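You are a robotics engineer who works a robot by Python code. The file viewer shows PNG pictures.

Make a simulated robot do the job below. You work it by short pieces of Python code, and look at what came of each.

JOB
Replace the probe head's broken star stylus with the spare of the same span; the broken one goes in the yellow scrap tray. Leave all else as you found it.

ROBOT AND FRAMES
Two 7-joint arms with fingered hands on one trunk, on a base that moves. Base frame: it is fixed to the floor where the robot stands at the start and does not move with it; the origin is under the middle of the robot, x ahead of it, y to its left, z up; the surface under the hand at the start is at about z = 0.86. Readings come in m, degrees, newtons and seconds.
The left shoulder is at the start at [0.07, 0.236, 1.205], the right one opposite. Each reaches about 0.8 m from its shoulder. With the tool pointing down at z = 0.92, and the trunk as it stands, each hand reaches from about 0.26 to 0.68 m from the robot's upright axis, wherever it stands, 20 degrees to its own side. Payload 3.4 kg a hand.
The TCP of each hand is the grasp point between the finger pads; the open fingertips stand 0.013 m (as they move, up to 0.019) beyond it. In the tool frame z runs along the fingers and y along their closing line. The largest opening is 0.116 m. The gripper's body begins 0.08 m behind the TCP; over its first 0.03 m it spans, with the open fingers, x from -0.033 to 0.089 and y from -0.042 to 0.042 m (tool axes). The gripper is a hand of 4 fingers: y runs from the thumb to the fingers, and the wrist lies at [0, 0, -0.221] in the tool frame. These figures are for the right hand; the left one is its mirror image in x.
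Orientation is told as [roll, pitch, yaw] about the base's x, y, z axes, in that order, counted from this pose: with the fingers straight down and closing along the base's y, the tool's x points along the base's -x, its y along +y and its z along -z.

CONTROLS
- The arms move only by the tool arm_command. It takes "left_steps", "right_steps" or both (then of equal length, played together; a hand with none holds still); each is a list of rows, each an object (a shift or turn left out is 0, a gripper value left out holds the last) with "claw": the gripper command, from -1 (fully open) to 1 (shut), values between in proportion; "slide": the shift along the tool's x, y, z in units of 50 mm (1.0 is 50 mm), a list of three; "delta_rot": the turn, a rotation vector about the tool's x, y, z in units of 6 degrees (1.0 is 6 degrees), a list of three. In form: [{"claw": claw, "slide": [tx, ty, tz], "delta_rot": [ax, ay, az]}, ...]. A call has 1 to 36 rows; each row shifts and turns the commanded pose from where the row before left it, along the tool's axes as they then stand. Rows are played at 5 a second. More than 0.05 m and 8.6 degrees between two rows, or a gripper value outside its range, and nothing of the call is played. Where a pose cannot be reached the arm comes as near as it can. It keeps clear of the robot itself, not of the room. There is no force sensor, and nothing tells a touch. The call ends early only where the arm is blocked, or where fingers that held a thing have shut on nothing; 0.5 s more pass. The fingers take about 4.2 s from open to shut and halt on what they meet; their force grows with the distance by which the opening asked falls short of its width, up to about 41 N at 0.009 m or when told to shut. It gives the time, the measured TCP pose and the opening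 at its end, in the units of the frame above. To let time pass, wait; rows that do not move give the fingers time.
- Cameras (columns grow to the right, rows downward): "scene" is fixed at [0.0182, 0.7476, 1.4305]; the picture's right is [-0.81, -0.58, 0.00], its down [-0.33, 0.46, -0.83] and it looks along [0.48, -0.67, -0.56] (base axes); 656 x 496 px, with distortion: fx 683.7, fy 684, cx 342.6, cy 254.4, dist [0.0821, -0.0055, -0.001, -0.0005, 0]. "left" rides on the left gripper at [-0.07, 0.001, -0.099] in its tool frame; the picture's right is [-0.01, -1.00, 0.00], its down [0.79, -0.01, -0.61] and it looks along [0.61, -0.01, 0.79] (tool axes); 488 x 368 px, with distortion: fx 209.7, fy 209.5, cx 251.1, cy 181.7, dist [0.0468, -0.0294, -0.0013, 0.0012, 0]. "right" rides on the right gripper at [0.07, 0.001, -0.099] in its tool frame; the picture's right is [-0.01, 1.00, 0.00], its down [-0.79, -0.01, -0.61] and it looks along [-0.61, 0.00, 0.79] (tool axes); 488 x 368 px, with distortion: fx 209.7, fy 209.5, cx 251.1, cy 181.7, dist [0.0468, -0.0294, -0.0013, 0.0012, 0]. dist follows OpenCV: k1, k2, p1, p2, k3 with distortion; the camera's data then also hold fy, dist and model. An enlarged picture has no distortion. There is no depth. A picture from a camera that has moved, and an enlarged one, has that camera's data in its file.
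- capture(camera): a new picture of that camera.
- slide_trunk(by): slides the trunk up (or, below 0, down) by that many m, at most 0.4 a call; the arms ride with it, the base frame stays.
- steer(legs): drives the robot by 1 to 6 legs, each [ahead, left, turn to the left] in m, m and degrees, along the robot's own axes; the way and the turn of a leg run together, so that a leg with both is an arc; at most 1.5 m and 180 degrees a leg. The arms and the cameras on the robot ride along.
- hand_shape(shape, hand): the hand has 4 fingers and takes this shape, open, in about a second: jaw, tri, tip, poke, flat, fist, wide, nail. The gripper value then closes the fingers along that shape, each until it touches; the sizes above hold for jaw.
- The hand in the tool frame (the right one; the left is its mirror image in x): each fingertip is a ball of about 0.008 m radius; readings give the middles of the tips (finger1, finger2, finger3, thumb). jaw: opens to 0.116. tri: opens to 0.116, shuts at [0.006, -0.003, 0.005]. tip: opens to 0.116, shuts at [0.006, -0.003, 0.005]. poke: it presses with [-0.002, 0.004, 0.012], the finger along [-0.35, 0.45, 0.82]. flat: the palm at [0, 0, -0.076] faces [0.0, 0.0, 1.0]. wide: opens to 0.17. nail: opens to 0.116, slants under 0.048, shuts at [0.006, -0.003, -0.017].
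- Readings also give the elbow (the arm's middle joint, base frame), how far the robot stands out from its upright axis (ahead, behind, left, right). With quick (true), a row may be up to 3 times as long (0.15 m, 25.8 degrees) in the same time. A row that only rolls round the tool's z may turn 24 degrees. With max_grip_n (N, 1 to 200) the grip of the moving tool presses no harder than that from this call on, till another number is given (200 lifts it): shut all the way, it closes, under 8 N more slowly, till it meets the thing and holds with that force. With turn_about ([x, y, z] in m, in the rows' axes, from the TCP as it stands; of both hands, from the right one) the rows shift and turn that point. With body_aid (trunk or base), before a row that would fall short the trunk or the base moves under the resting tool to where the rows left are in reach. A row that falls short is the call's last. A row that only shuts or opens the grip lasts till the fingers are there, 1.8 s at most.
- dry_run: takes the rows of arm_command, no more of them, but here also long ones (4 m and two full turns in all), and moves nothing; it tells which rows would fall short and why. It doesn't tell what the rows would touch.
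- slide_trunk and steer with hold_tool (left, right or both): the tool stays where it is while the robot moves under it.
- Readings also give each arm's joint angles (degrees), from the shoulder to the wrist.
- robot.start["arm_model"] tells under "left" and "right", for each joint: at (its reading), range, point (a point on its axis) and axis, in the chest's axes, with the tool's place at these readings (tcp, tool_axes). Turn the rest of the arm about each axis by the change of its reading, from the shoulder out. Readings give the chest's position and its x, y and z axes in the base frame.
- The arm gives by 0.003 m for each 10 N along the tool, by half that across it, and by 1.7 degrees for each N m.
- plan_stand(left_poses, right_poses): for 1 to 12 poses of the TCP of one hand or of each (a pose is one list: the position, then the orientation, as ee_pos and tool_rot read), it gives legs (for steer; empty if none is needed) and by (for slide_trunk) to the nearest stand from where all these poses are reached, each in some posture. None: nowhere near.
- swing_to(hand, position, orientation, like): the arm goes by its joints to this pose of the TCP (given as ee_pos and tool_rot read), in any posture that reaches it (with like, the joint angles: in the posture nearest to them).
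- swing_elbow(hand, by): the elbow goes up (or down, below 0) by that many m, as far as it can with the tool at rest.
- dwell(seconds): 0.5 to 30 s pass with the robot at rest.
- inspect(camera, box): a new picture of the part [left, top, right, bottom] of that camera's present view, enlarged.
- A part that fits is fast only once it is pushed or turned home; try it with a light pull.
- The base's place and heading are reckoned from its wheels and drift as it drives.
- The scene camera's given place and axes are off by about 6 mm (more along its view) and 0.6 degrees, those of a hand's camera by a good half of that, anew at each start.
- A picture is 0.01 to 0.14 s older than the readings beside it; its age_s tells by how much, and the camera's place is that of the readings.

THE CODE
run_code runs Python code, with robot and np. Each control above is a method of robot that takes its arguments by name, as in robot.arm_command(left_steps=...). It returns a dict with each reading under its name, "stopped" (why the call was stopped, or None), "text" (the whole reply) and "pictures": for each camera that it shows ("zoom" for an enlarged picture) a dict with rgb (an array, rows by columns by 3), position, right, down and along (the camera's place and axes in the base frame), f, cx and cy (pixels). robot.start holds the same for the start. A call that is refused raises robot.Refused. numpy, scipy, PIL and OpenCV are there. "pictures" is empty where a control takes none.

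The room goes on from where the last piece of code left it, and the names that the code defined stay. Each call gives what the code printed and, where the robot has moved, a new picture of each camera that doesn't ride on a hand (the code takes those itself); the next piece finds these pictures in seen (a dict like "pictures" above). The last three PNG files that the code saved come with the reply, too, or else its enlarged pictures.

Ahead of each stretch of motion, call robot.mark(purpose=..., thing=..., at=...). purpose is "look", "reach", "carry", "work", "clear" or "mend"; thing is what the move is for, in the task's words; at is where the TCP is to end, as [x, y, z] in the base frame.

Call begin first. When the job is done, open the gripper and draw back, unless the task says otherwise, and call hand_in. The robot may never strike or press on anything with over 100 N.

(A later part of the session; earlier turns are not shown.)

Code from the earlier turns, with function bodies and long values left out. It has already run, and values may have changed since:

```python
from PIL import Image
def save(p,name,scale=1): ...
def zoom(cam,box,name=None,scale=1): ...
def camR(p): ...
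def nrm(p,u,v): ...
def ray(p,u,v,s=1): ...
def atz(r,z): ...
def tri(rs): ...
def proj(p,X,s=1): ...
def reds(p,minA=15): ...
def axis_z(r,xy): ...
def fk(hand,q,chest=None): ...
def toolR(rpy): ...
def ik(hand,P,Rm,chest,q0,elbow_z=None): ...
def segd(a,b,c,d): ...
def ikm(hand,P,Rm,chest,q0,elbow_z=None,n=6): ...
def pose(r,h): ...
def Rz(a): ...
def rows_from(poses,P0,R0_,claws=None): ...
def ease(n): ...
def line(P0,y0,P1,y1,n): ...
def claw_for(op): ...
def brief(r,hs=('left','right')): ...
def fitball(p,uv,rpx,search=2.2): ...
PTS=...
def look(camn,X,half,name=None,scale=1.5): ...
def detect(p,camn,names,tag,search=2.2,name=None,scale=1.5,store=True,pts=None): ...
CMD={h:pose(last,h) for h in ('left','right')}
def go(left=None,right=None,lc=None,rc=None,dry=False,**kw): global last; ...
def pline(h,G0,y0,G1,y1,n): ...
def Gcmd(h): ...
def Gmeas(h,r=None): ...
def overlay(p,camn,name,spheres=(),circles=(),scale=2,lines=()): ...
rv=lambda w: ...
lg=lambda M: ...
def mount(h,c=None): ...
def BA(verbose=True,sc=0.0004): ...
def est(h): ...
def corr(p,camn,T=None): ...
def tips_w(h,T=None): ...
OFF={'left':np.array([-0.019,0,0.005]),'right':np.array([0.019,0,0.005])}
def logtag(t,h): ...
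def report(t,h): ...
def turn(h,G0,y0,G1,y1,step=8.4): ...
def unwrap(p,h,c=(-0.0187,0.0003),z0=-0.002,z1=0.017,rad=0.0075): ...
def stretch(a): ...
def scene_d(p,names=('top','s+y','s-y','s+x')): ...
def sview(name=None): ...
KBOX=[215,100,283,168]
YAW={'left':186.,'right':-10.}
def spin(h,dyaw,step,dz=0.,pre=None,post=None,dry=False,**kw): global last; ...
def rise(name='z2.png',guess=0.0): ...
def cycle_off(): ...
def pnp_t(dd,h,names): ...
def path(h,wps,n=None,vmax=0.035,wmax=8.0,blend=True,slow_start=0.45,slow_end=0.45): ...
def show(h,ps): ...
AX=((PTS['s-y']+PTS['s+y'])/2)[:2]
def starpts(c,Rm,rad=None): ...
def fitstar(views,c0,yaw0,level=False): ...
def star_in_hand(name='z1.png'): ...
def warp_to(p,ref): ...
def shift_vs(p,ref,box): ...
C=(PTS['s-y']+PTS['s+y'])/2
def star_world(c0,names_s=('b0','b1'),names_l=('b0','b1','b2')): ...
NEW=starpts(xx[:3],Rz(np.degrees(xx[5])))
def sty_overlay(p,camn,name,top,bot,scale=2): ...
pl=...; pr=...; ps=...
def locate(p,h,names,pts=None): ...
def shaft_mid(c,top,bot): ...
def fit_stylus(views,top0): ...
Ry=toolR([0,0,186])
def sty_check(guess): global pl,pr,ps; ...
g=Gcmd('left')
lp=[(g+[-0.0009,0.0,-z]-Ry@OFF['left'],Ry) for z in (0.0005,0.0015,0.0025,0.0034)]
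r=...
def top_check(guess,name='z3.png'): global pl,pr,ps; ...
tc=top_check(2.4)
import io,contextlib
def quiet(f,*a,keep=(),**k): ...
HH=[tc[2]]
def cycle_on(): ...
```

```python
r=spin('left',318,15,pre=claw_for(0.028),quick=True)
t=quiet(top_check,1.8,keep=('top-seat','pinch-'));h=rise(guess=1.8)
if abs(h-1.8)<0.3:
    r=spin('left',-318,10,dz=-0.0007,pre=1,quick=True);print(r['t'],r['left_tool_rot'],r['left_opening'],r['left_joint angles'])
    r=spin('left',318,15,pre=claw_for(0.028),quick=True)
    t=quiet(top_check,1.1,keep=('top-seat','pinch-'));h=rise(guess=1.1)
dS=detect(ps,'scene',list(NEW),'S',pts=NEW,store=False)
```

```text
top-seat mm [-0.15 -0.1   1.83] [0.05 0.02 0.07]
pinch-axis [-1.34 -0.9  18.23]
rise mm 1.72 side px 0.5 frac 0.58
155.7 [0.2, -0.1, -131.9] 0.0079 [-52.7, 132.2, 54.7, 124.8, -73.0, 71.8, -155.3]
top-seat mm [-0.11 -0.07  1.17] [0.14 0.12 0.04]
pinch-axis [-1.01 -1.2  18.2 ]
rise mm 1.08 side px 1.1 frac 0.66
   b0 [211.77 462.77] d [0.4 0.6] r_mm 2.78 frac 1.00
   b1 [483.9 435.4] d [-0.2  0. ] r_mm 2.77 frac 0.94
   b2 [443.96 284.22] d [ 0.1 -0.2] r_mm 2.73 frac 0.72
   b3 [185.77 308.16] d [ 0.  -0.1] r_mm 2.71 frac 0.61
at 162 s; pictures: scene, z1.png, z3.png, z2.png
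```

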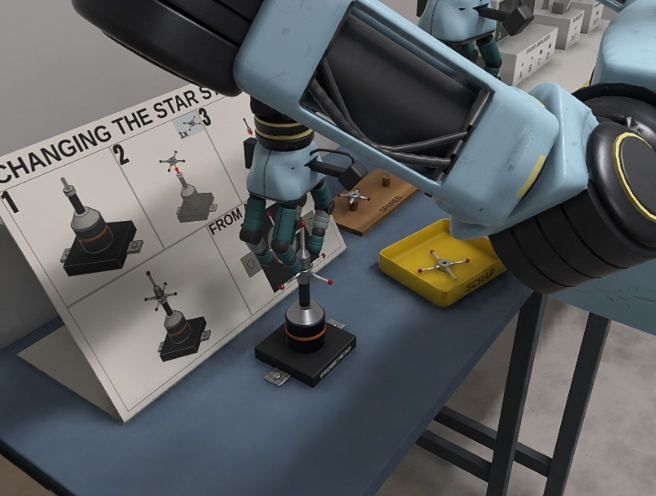

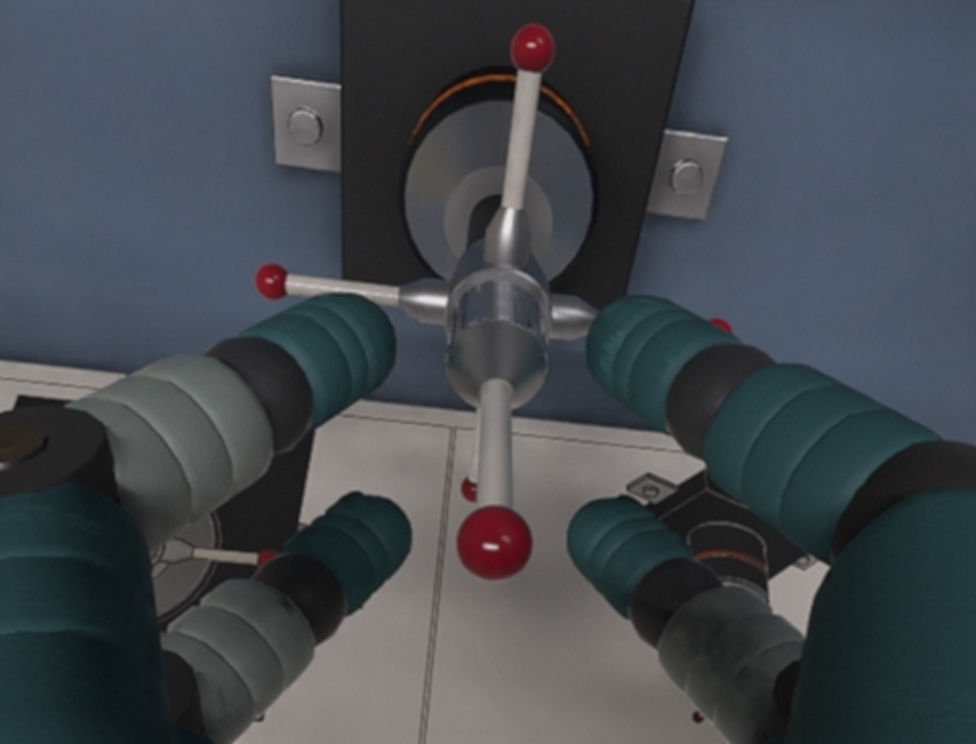

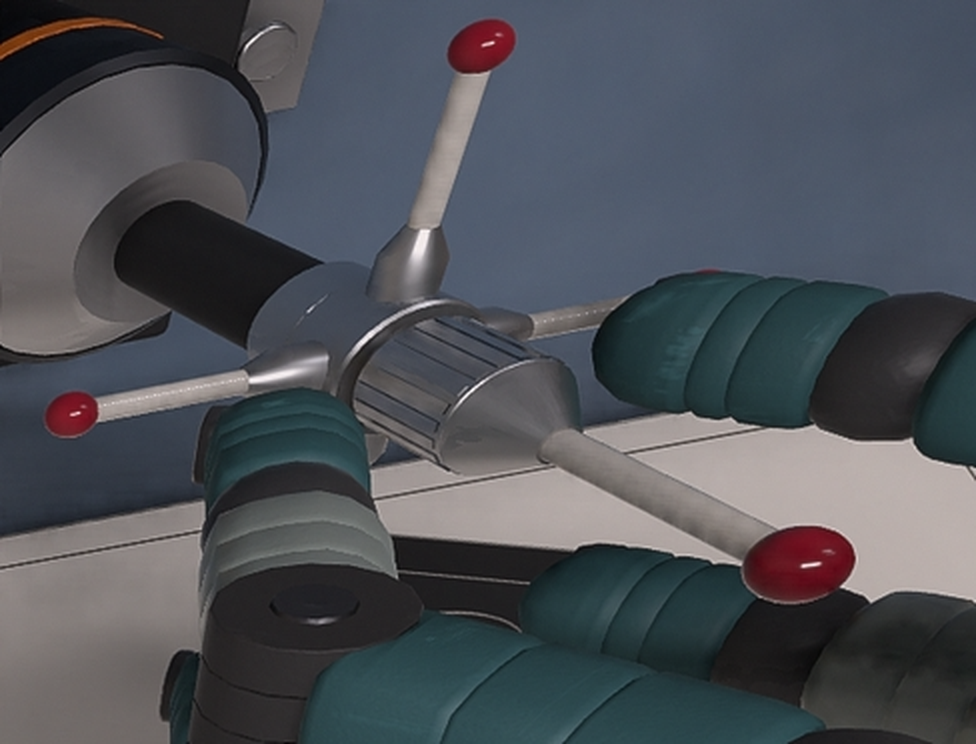

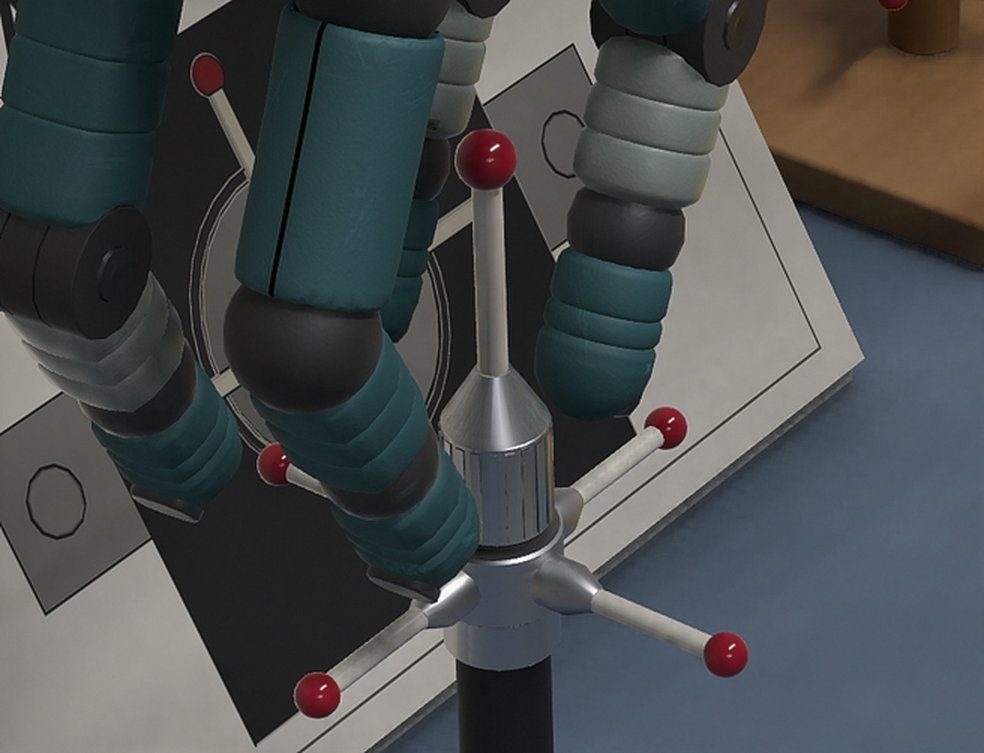

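```python
robot.mark(purpose='work',thing='centre stylus (screw on)',at=[0.434,0.269,1.005])
r=spin('left',-318,10,dz=-0.0007,pre=1,quick=True);print(r['t'],r['left_tool_rot'],r['left_opening'],r['left_joint angles'])
g1=Gcmd('left')+[0.0003,0.0001,-0.0010];OFF['left']=np.array([-0.0188,-0.0005,0.005])
lp=[CMD['left']]+pline('left',Gcmd('left'),-132,g1,186,23)
r=go(lp,lc=[claw_for(0.028)]*len(lp),quick=True);YAW['left']=186.;brief(r,['left'])
t=quiet(top_check,0.4,keep=('top-seat','pinch-'));h=rise(guess=0.4)
dS=detect(ps,'scene',list(NEW),'S',pts=NEW,store=False)
```

```text
170.7 [-0.2, 0.0, -132.1] 0.0068 [-52.8, 132.4, 55.0, 124.7, -72.8, 72.3, -155.4]
t 177.4 stopped None chest [0.0534, 0.1007, 1.2055]
left [0.438, 0.2581, 1.0061] [-0.1, 0.3, -174.1] op 0.0288 q [-45.2, 139.6, 46.5, 123.3, -66.8, 64.6, 160.6] elb [0.2921, 0.4987, 1.3488] 
   tips [[-0.019, 0.0215, 0.0041], [0.0194, 0.0217, 0.0043], [0.0179, -0.0219, 0.0047], [-0.0181, -0.0216, 0.0038]]
top-seat mm [-0.05 -0.06  0.44] [0.08 0.09 0.02]
pinch-axis [-1.66  0.24 17.54]
rise mm 0.38 side px 0.7 frac 0.57
   b0 [211.75 462.85] d [0.4 0.7] r_mm 2.78 frac 1.00
   b1 [483.92 435.41] d [-0.2  0. ] r_mm 2.76 frac 0.94
   b2 [443.98 284.21] d [ 0.2 -0.2] r_mm 2.73 frac 0.71
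   b3 [186.12 308.1 ] d [ 0.4 -0.1] r_mm 2.80 frac 0.60
at 177 s; pictures: scene, z1.png, z3.png, z2.png
```

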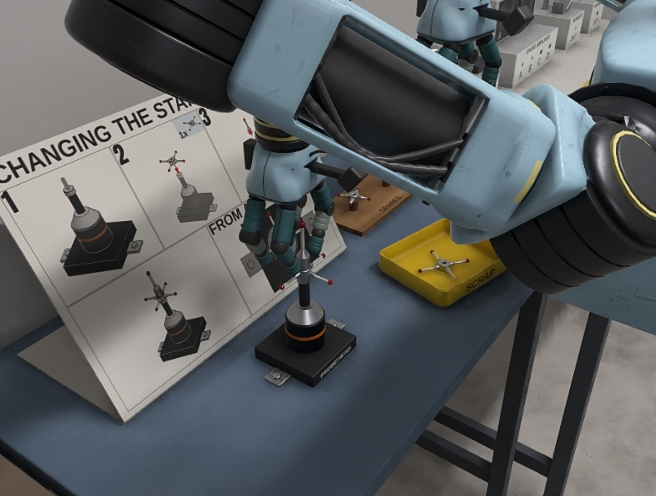

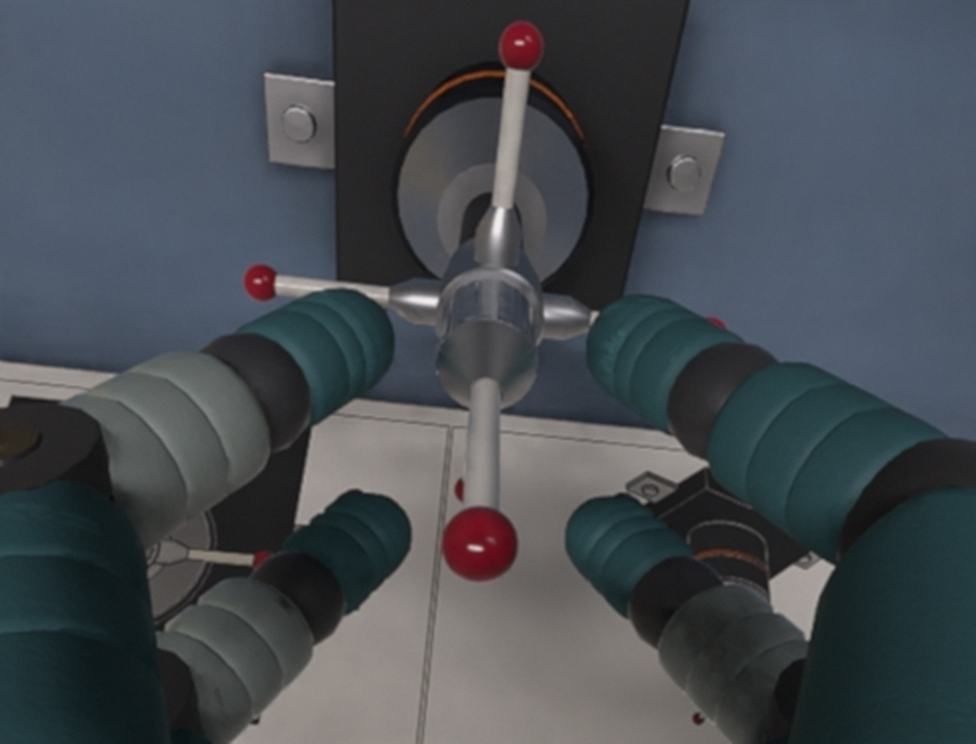

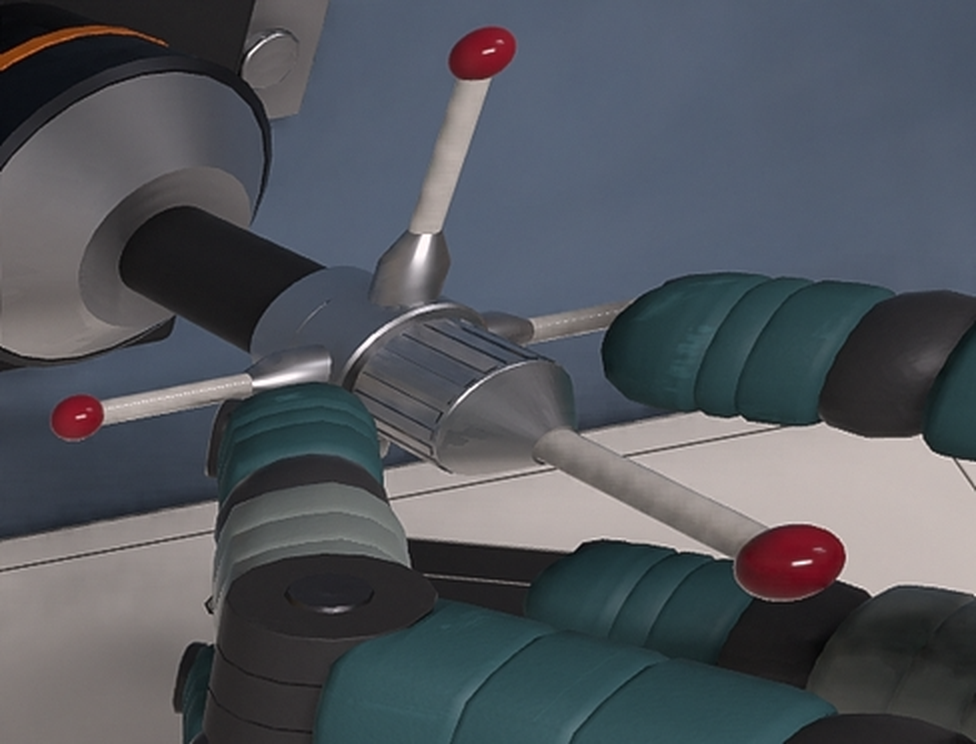

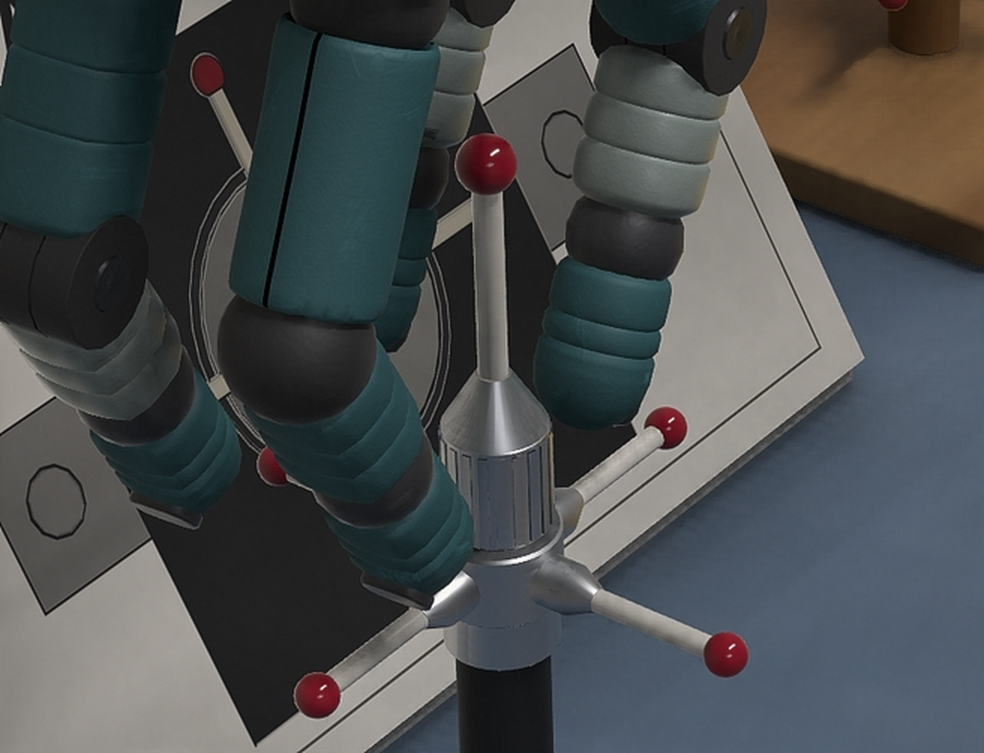

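```python
RIB=[]
def ribs():
    pk=zoom('left',KBOX);P,Rm=pl['T'];c=Rm.T@(np.array([*C[:2],0.998])-P)
    RIB.append(stretch(unwrap(pk,'left',c[:2],z0=-0.001,z1=0.018)));Image.fromarray(np.vstack(RIB[-6:])).save('z1.png')
    print('hand yaw %.1f'%np.degrees(np.arctan2(-Rm[1,0],-Rm[0,0])),'axis in tool',c[:2])
def star_now():
    d=quiet(detect,ps,'scene',list(NEW),'S',pts=NEW,store=False,search=3);pc=corr(ps,'scene');o={}
    for n,b in d.items():
        if b['frac']>0.55:
            X=atz(ray(pc,*b['uv']),C[2])-C;o[n]=round((np.degrees(np.arctan2(X[1],X[0]))+45)%90-45,2)
    print('arm angles off square',o)
g=Gcmd('left')+[0.0012,-0.0003,-0.0008];Ry=toolR([0,0,186]);P=(g-Ry@OFF['left'],Ry)
robot.mark(purpose='work',thing='centre stylus (tighten)',at=[0.402,0.256,1.004])
lp=[P,P]+turn('left',g,186,g-[0,0,0.0003],40)
r=go(lp,lc=[None]+[1]*(len(lp)-1),max_grip_n=30);YAW['left']=40.;brief(r,['left'])
t=quiet(top_check,0.05,keep=('top-seat','pinch-'));ribs();star_now()
```

```text
t 183.2 stopped None chest [0.0536, 0.0998, 1.2047]
left [0.4069, 0.2435, 1.0055] [-0.1, 0.2, 39.6] op 0.0071 q [-52.8, 134.6, 56.9, 129.4, -72.7, 70.7, 23.1] elb [0.2946, 0.5152, 1.3185] 
   tips [[-0.0188, 0.0122, 0.0045], [0.019, 0.0052, 0.0037], [0.0194, -0.0045, 0.0028], [-0.0179, -0.0114, 0.0032]]
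top-seat mm [-0.18 -0.15  0.04] [0.03 0.03]
pinch-axis [ 0.49  0.13 16.16]
hand yaw 39.6 axis in tool [-0.0185  0.0002]
arm angles off square {'b0': np.float64(-0.24), 'b1': np.float64(-0.64), 'b2': np.float64(0.19), 'b3': np.float64(0.55)}
at 183 s; pictures: scene, z2.png, z3.png, z1.png
```

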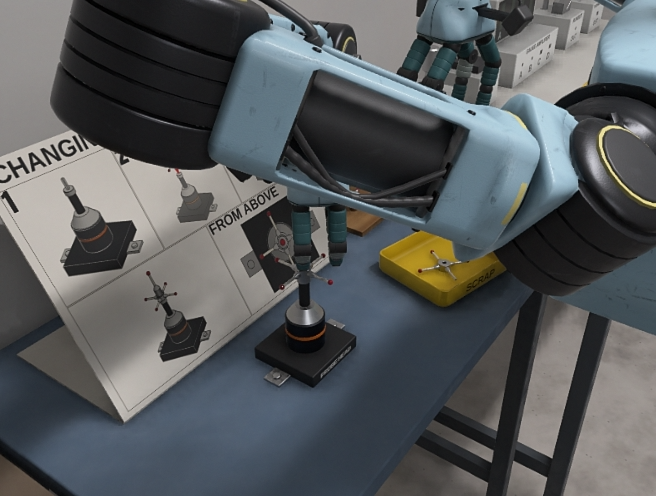

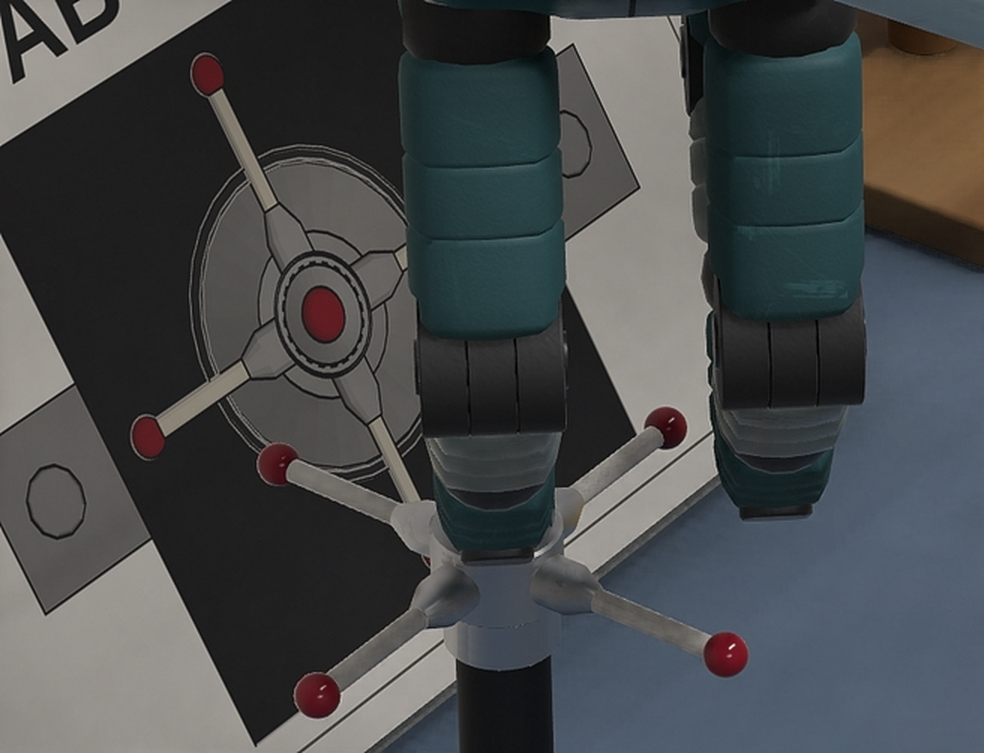

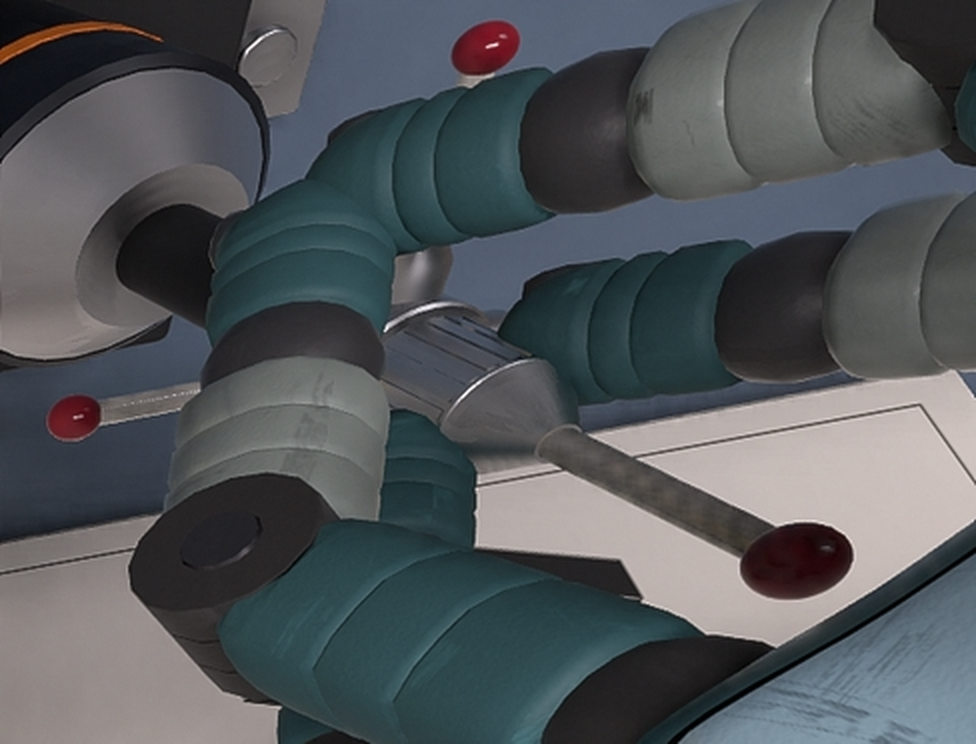

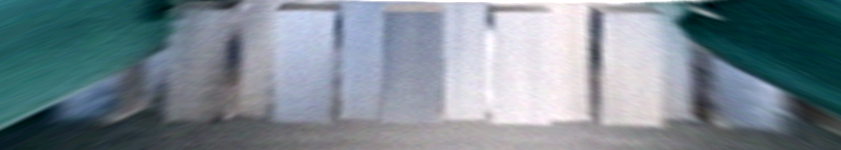

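```python
def nip(a):
    g=Gcmd('left');y=YAW['left'];r=go(turn('left',g,y,g,y-a,step=7));YAW['left']=y-a;brief(r,['left'])
    t=quiet(top_check,0.0,keep=('top-seat','pinch-'));ribs();star_now()
nip(30)
```

```text
t 184.9 stopped None chest [0.0539, 0.0999, 1.2052]
left [0.4025, 0.2519, 1.0044] [-0.4, 0.0, 9.4] op 0.0071 q [-51.5, 132.7, 55.4, 131.0, -73.3, 70.5, -7.7] elb [0.2886, 0.5215, 1.3178] 
   tips [[-0.0188, 0.0122, 0.0045], [0.019, 0.0052, 0.0037], [0.0194, -0.0045, 0.0028], [-0.0179, -0.0114, 0.0032]]
top-seat mm [ 0.18  0.05 -0.3 ] [0.1  0.16 0.17]
pinch-axis [ 0.58 -0.16 16.29]
hand yaw 9.7 axis in tool [-0.0185  0.0003]
arm angles off square {'b0': np.float64(-0.59), 'b1': np.float64(-1.2), 'b3': np.float64(0.25)}
at 185 s; pictures: scene, z2.png, z3.png, z1.png
```

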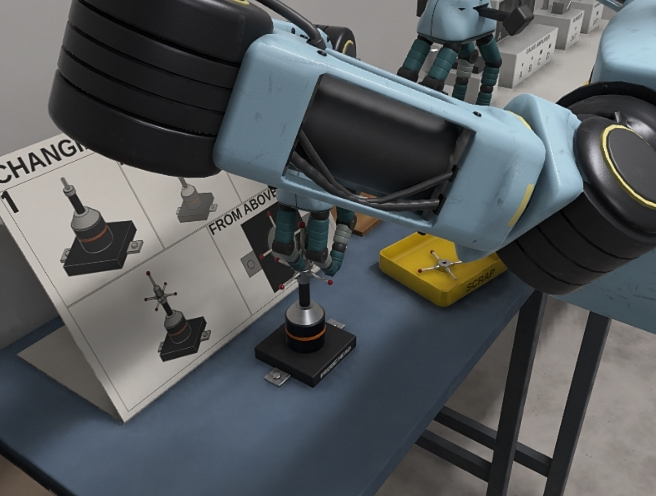

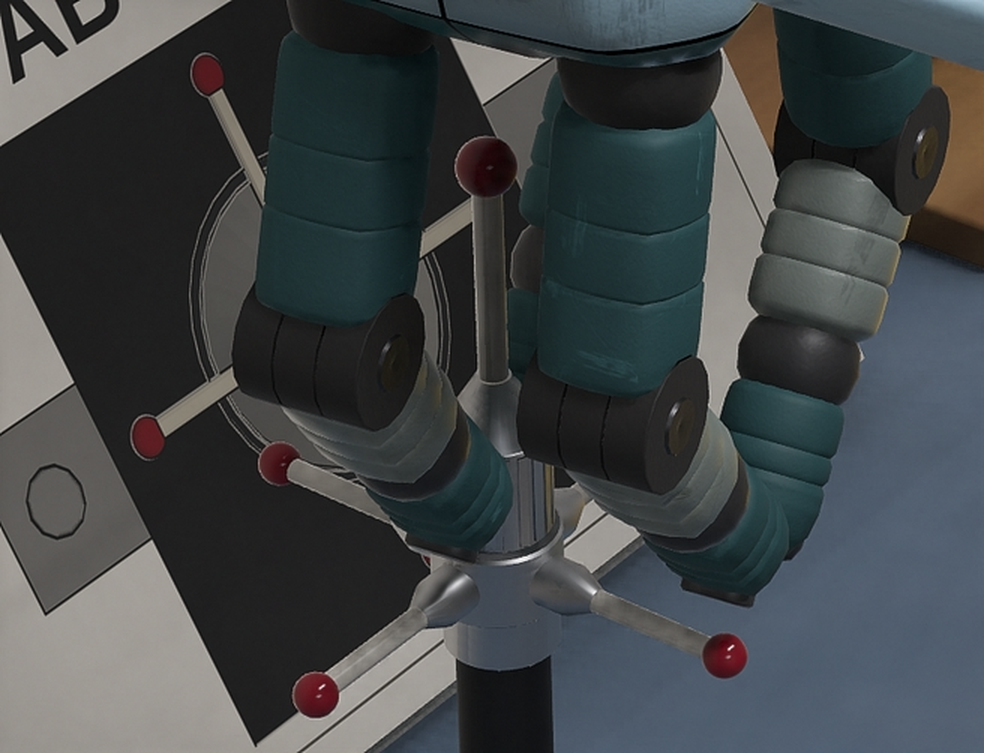

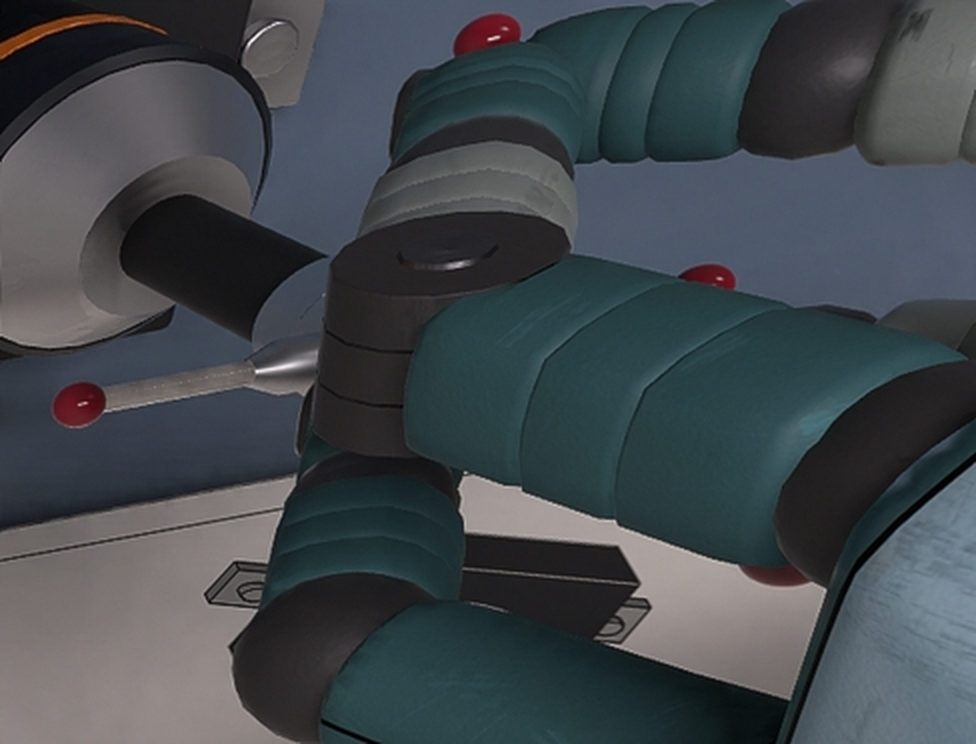

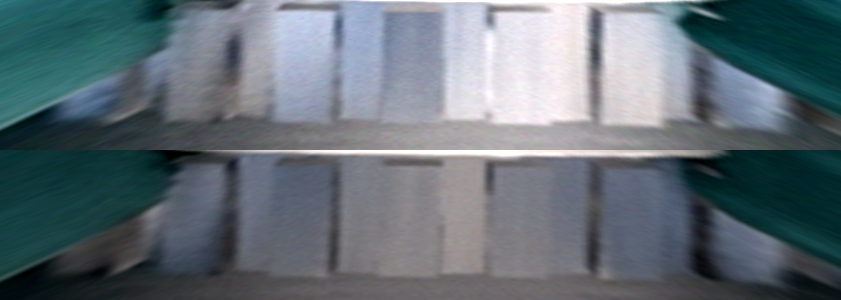

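```python
nip(12)
```

```text
t 186.0 stopped None chest [0.0537, 0.0999, 1.2052]
left [0.4027, 0.2555, 1.0045] [-0.3, 0.2, -2.5] op 0.0071 q [-51.8, 131.6, 55.5, 131.1, -73.6, 71.1, -20.2] elb [0.2877, 0.524, 1.3165] 
   tips [[-0.0194, 0.0106, 0.0043], [0.019, 0.0052, 0.0037], [0.0194, -0.0045, 0.0028], [-0.0179, -0.0114, 0.0032]]
top-seat mm [ 0.09 -0.11 -0.2 ] [0.08 0.08]
pinch-axis [ 0.55 -0.23 16.31]
hand yaw -2.2 axis in tool [-0.0184  0.0002]
arm angles off square {'b0': np.float64(-0.62), 'b1': np.float64(-1.26), 'b2': np.float64(-0.25), 'b3': np.float64(0.2)}
at 186 s; pictures: scene, z2.png, z3.png, z1.png
```

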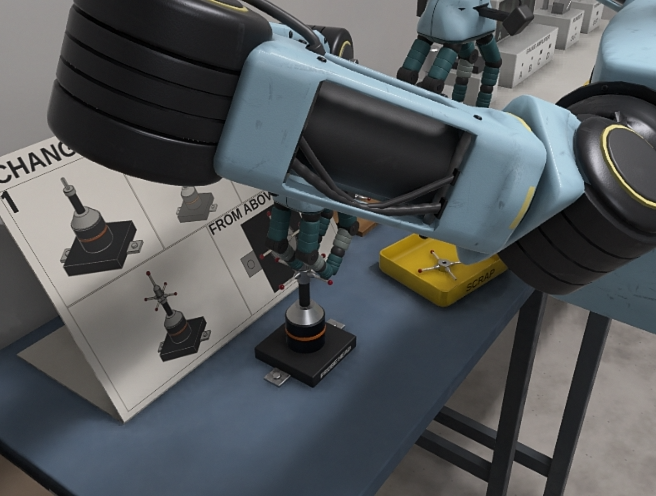

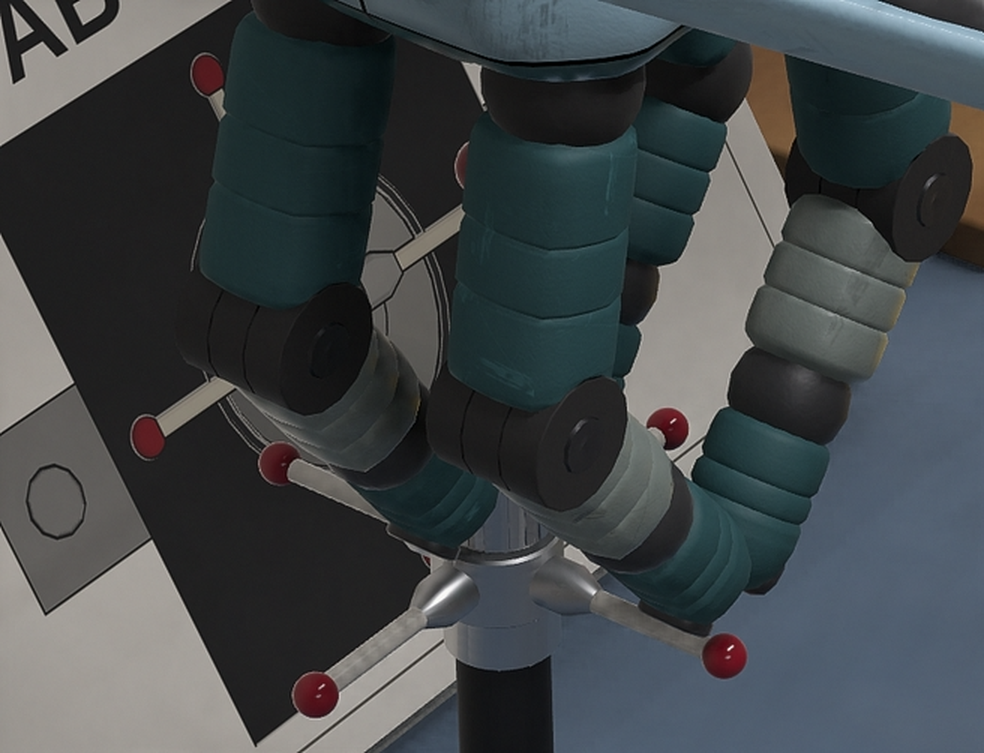

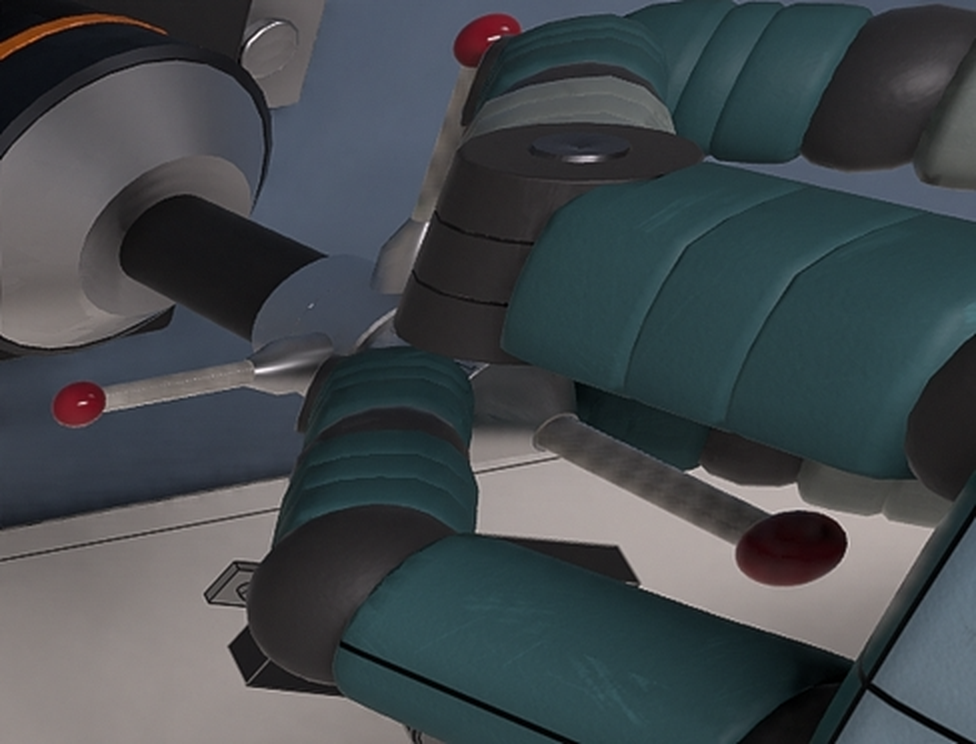

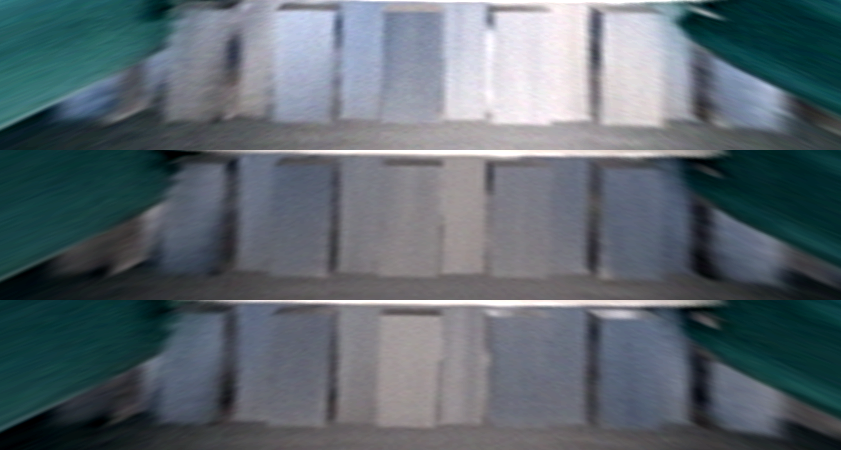

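```python
nip(27)
```

```text
t 187.4 stopped None chest [0.0525, 0.0988, 1.2042]
left [0.4043, 0.2649, 1.0052] [-0.1, 0.1, -29.5] op 0.0071 q [-50.1, 130.6, 53.6, 131.0, -73.3, 71.2, -49.0] elb [0.2812, 0.5308, 1.3171] 
   tips [[-0.0194, 0.0106, 0.0043], [0.019, 0.0052, 0.0037], [0.0194, -0.0045, 0.0028], [-0.02, -0.0116, 0.0024]]
top-seat mm [-0.    0.17 -0.31] [0.03 0.03]
pinch-axis [-0.11  0.35 16.45]
hand yaw -29.1 axis in tool [-0.0193 -0.0002]
arm angles off square {'b0': np.float64(-0.74), 'b1': np.float64(-1.37), 'b2': np.float64(-0.26), 'b3': np.float64(-0.05)}
at 187 s; pictures: scene, z2.png, z3.png, z1.png
```

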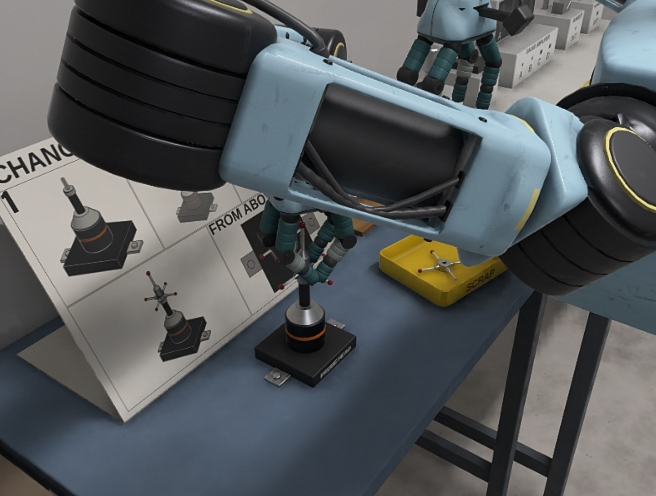

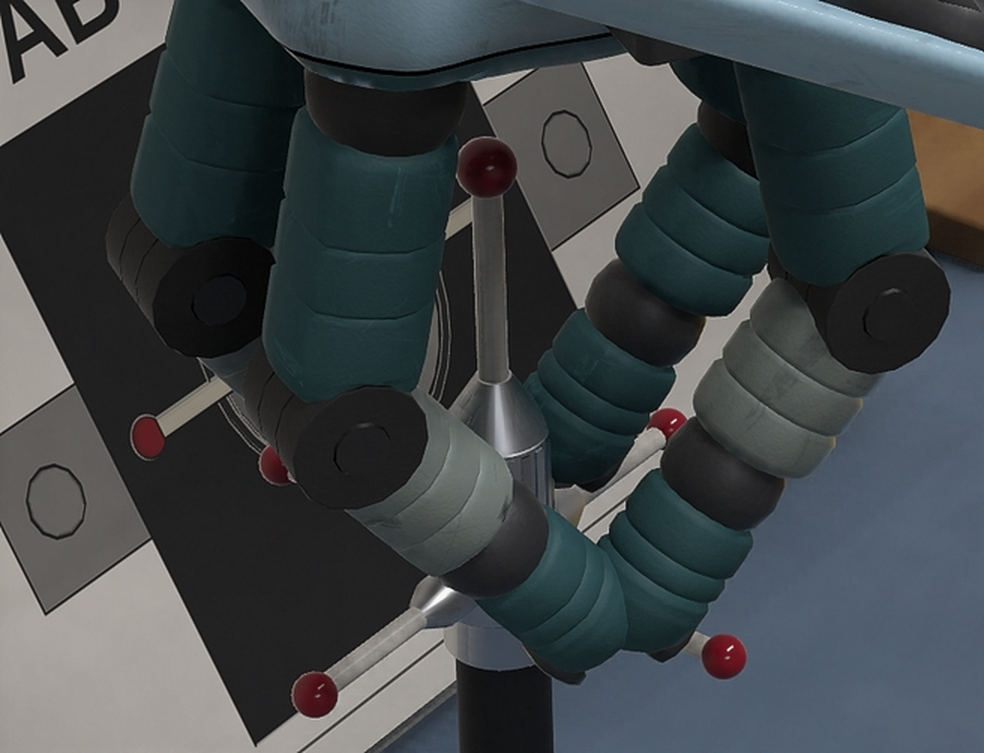

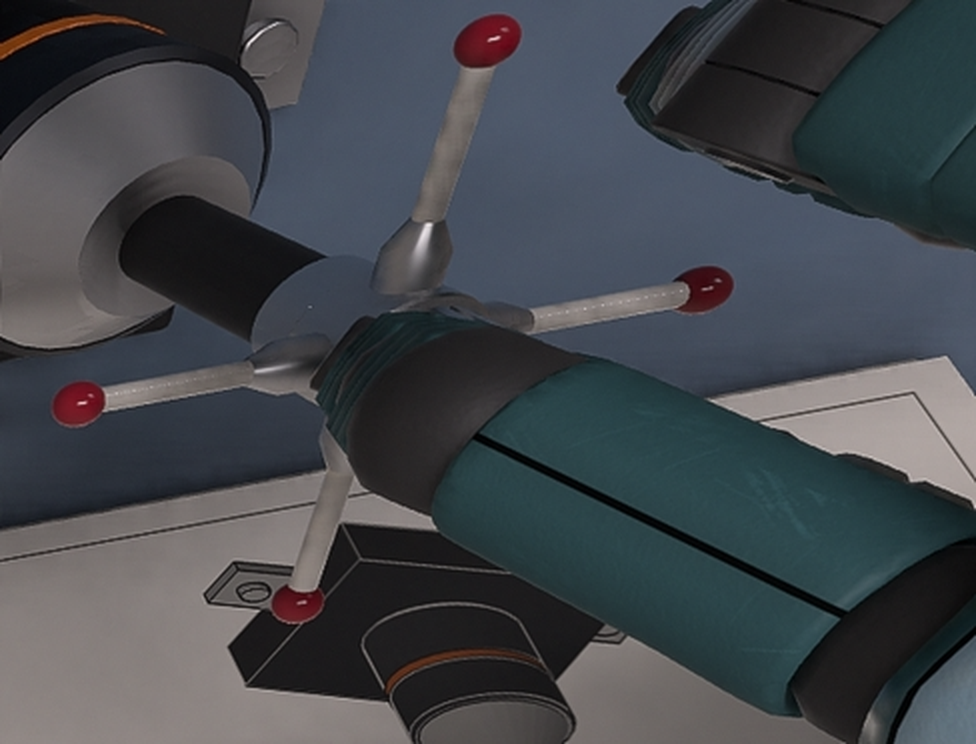

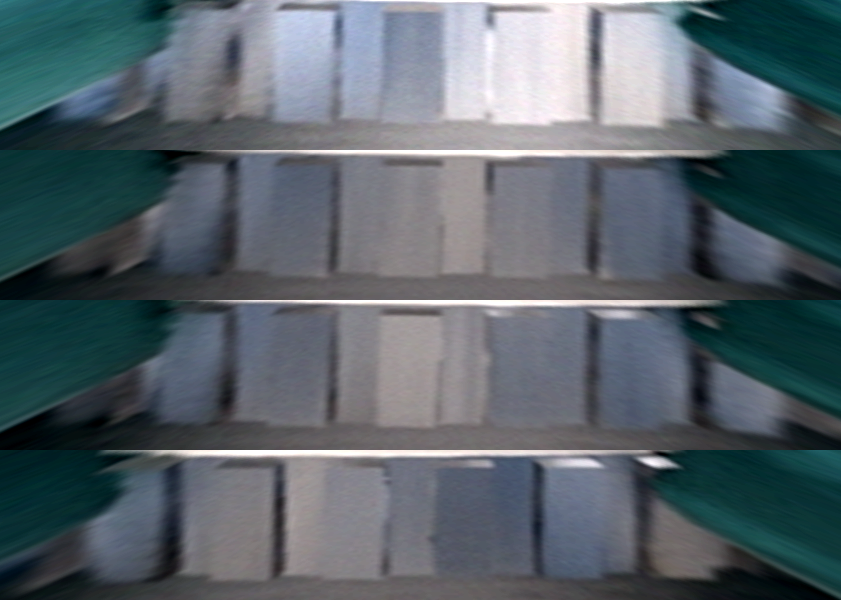

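```python
g=Gcmd('left');y=YAW['left'];Ry=toolR([0,0,y-9])
lp=pline('left',g,y,g,y-9,2)+[(g+[0,0,0.0015]-Ry@OFF['left'],Ry)]
r=go(lp);YAW['left']=y-9;brief(r,['left'])
t=quiet(top_check,0.0,keep=('top-seat','pinch-'));ribs();star_now();rise()
```

```text
t 188.4 stopped None chest [0.0524, 0.0988, 1.2042]
left [0.406, 0.2669, 1.0054] [0.1, 0.3, -38.2] op 0.0071 q [-50.4, 130.3, 53.7, 130.8, -73.5, 71.8, -58.2] elb [0.2796, 0.5285, 1.3168] 
   tips [[-0.0194, 0.0106, 0.0043], [0.019, 0.0052, 0.0037], [0.0194, -0.0045, 0.0028], [-0.02, -0.0116, 0.0024]]
top-seat mm [ 0.04  0.35 -0.26] [0.02 0.02]
pinch-axis [-0.03  0.42 16.64]
hand yaw -37.8 axis in tool [-0.0193 -0.0003]
arm angles off square {'b0': np.float64(-0.78), 'b1': np.float64(-1.46)}
rise mm -0.42 side px -0.8 frac 0.79
at 188 s; pictures: scene, z3.png, z1.png, z2.png
```

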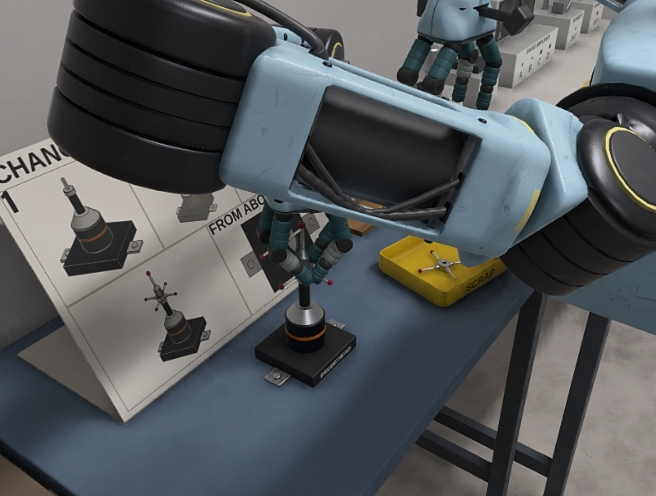

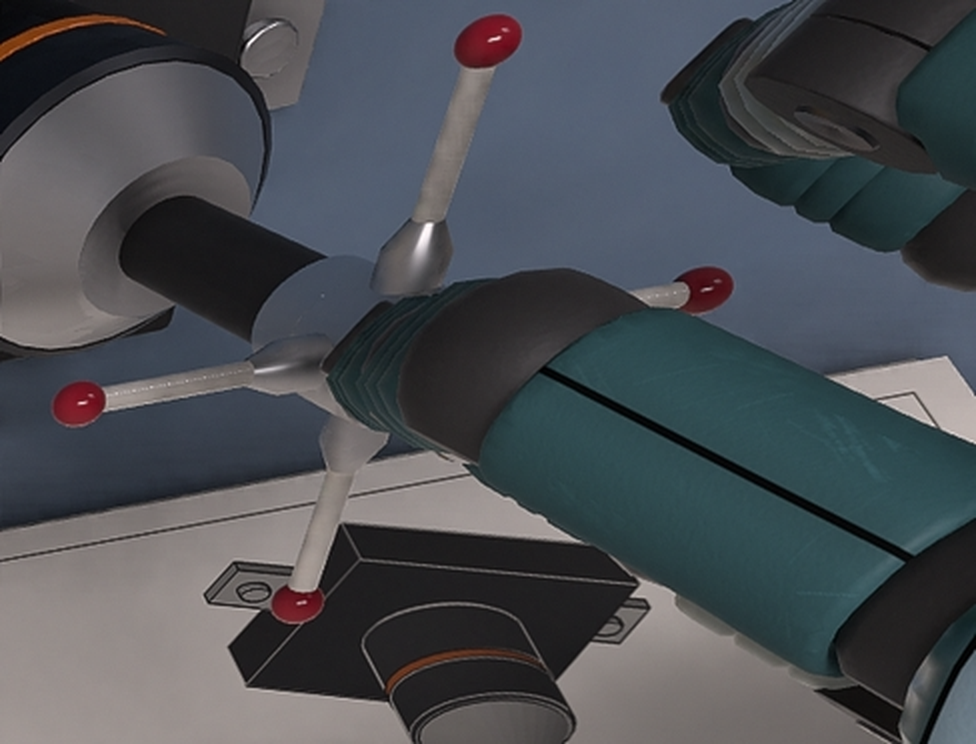

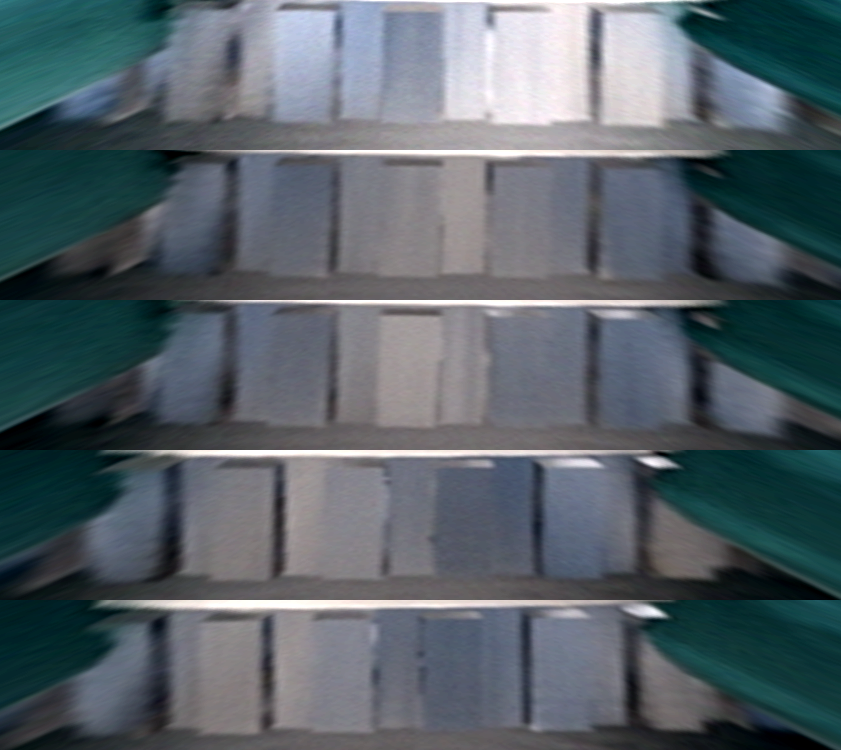

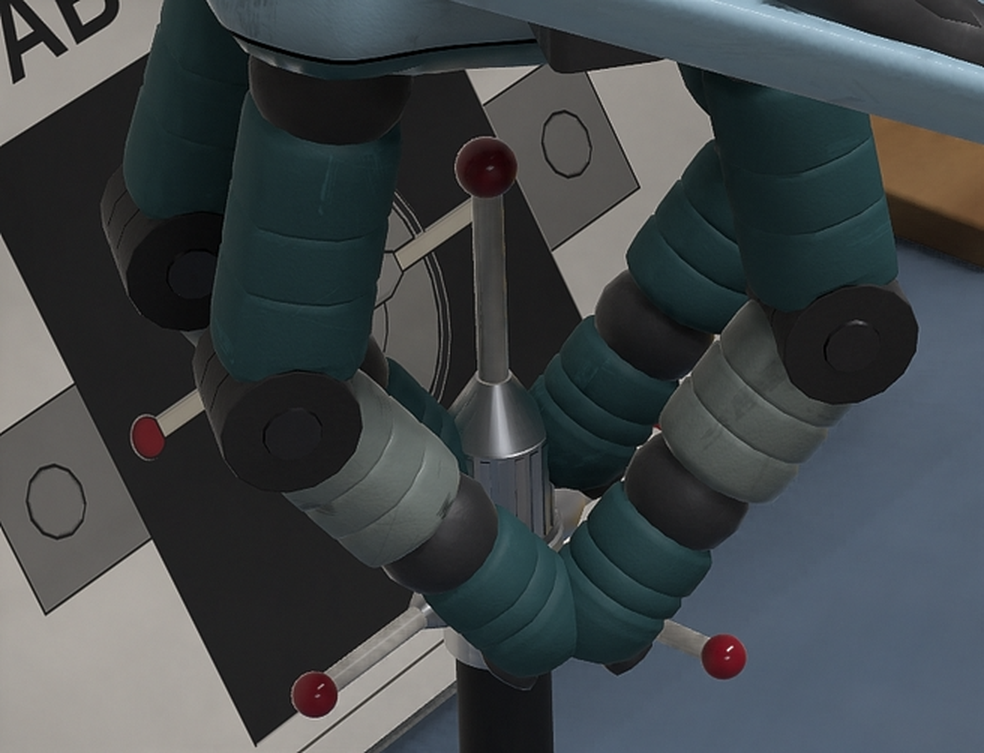

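```python
g=Gcmd('left');y=YAW['left']
r=go(pline('left',g,y,g-[0,0,0.0012],y-14,3));YAW['left']=y-14;brief(r,['left'])
t=quiet(top_check,0.0,keep=('top-seat','pinch-'));ribs();star_now();rise()
```

```text
t 189.6 stopped None chest [0.0543, 0.0992, 1.2059]
left [0.4095, 0.2702, 1.0039] [0.0, 0.3, -52.1] op 0.0071 q [-49.4, 130.4, 52.2, 130.2, -73.3, 71.0, -73.1] elb [0.2769, 0.5296, 1.3178] 
   tips [[-0.0194, 0.0106, 0.0043], [0.019, 0.0052, 0.0037], [0.0194, -0.0045, 0.0028], [-0.0185, -0.0113, 0.0036]]
top-seat mm [ 0.07  0.28 -0.36] [0.06 0.07 0.03]
pinch-axis [ 0.12  0.28 16.55]
hand yaw -51.4 axis in tool [-0.0191 -0.0003]
arm angles off square {'b0': np.float64(-0.89), 'b1': np.float64(-1.56)}
rise mm -0.53 side px -0.6 frac 0.65
at 190 s; pictures: scene, z3.png, z1.png, z2.png
```

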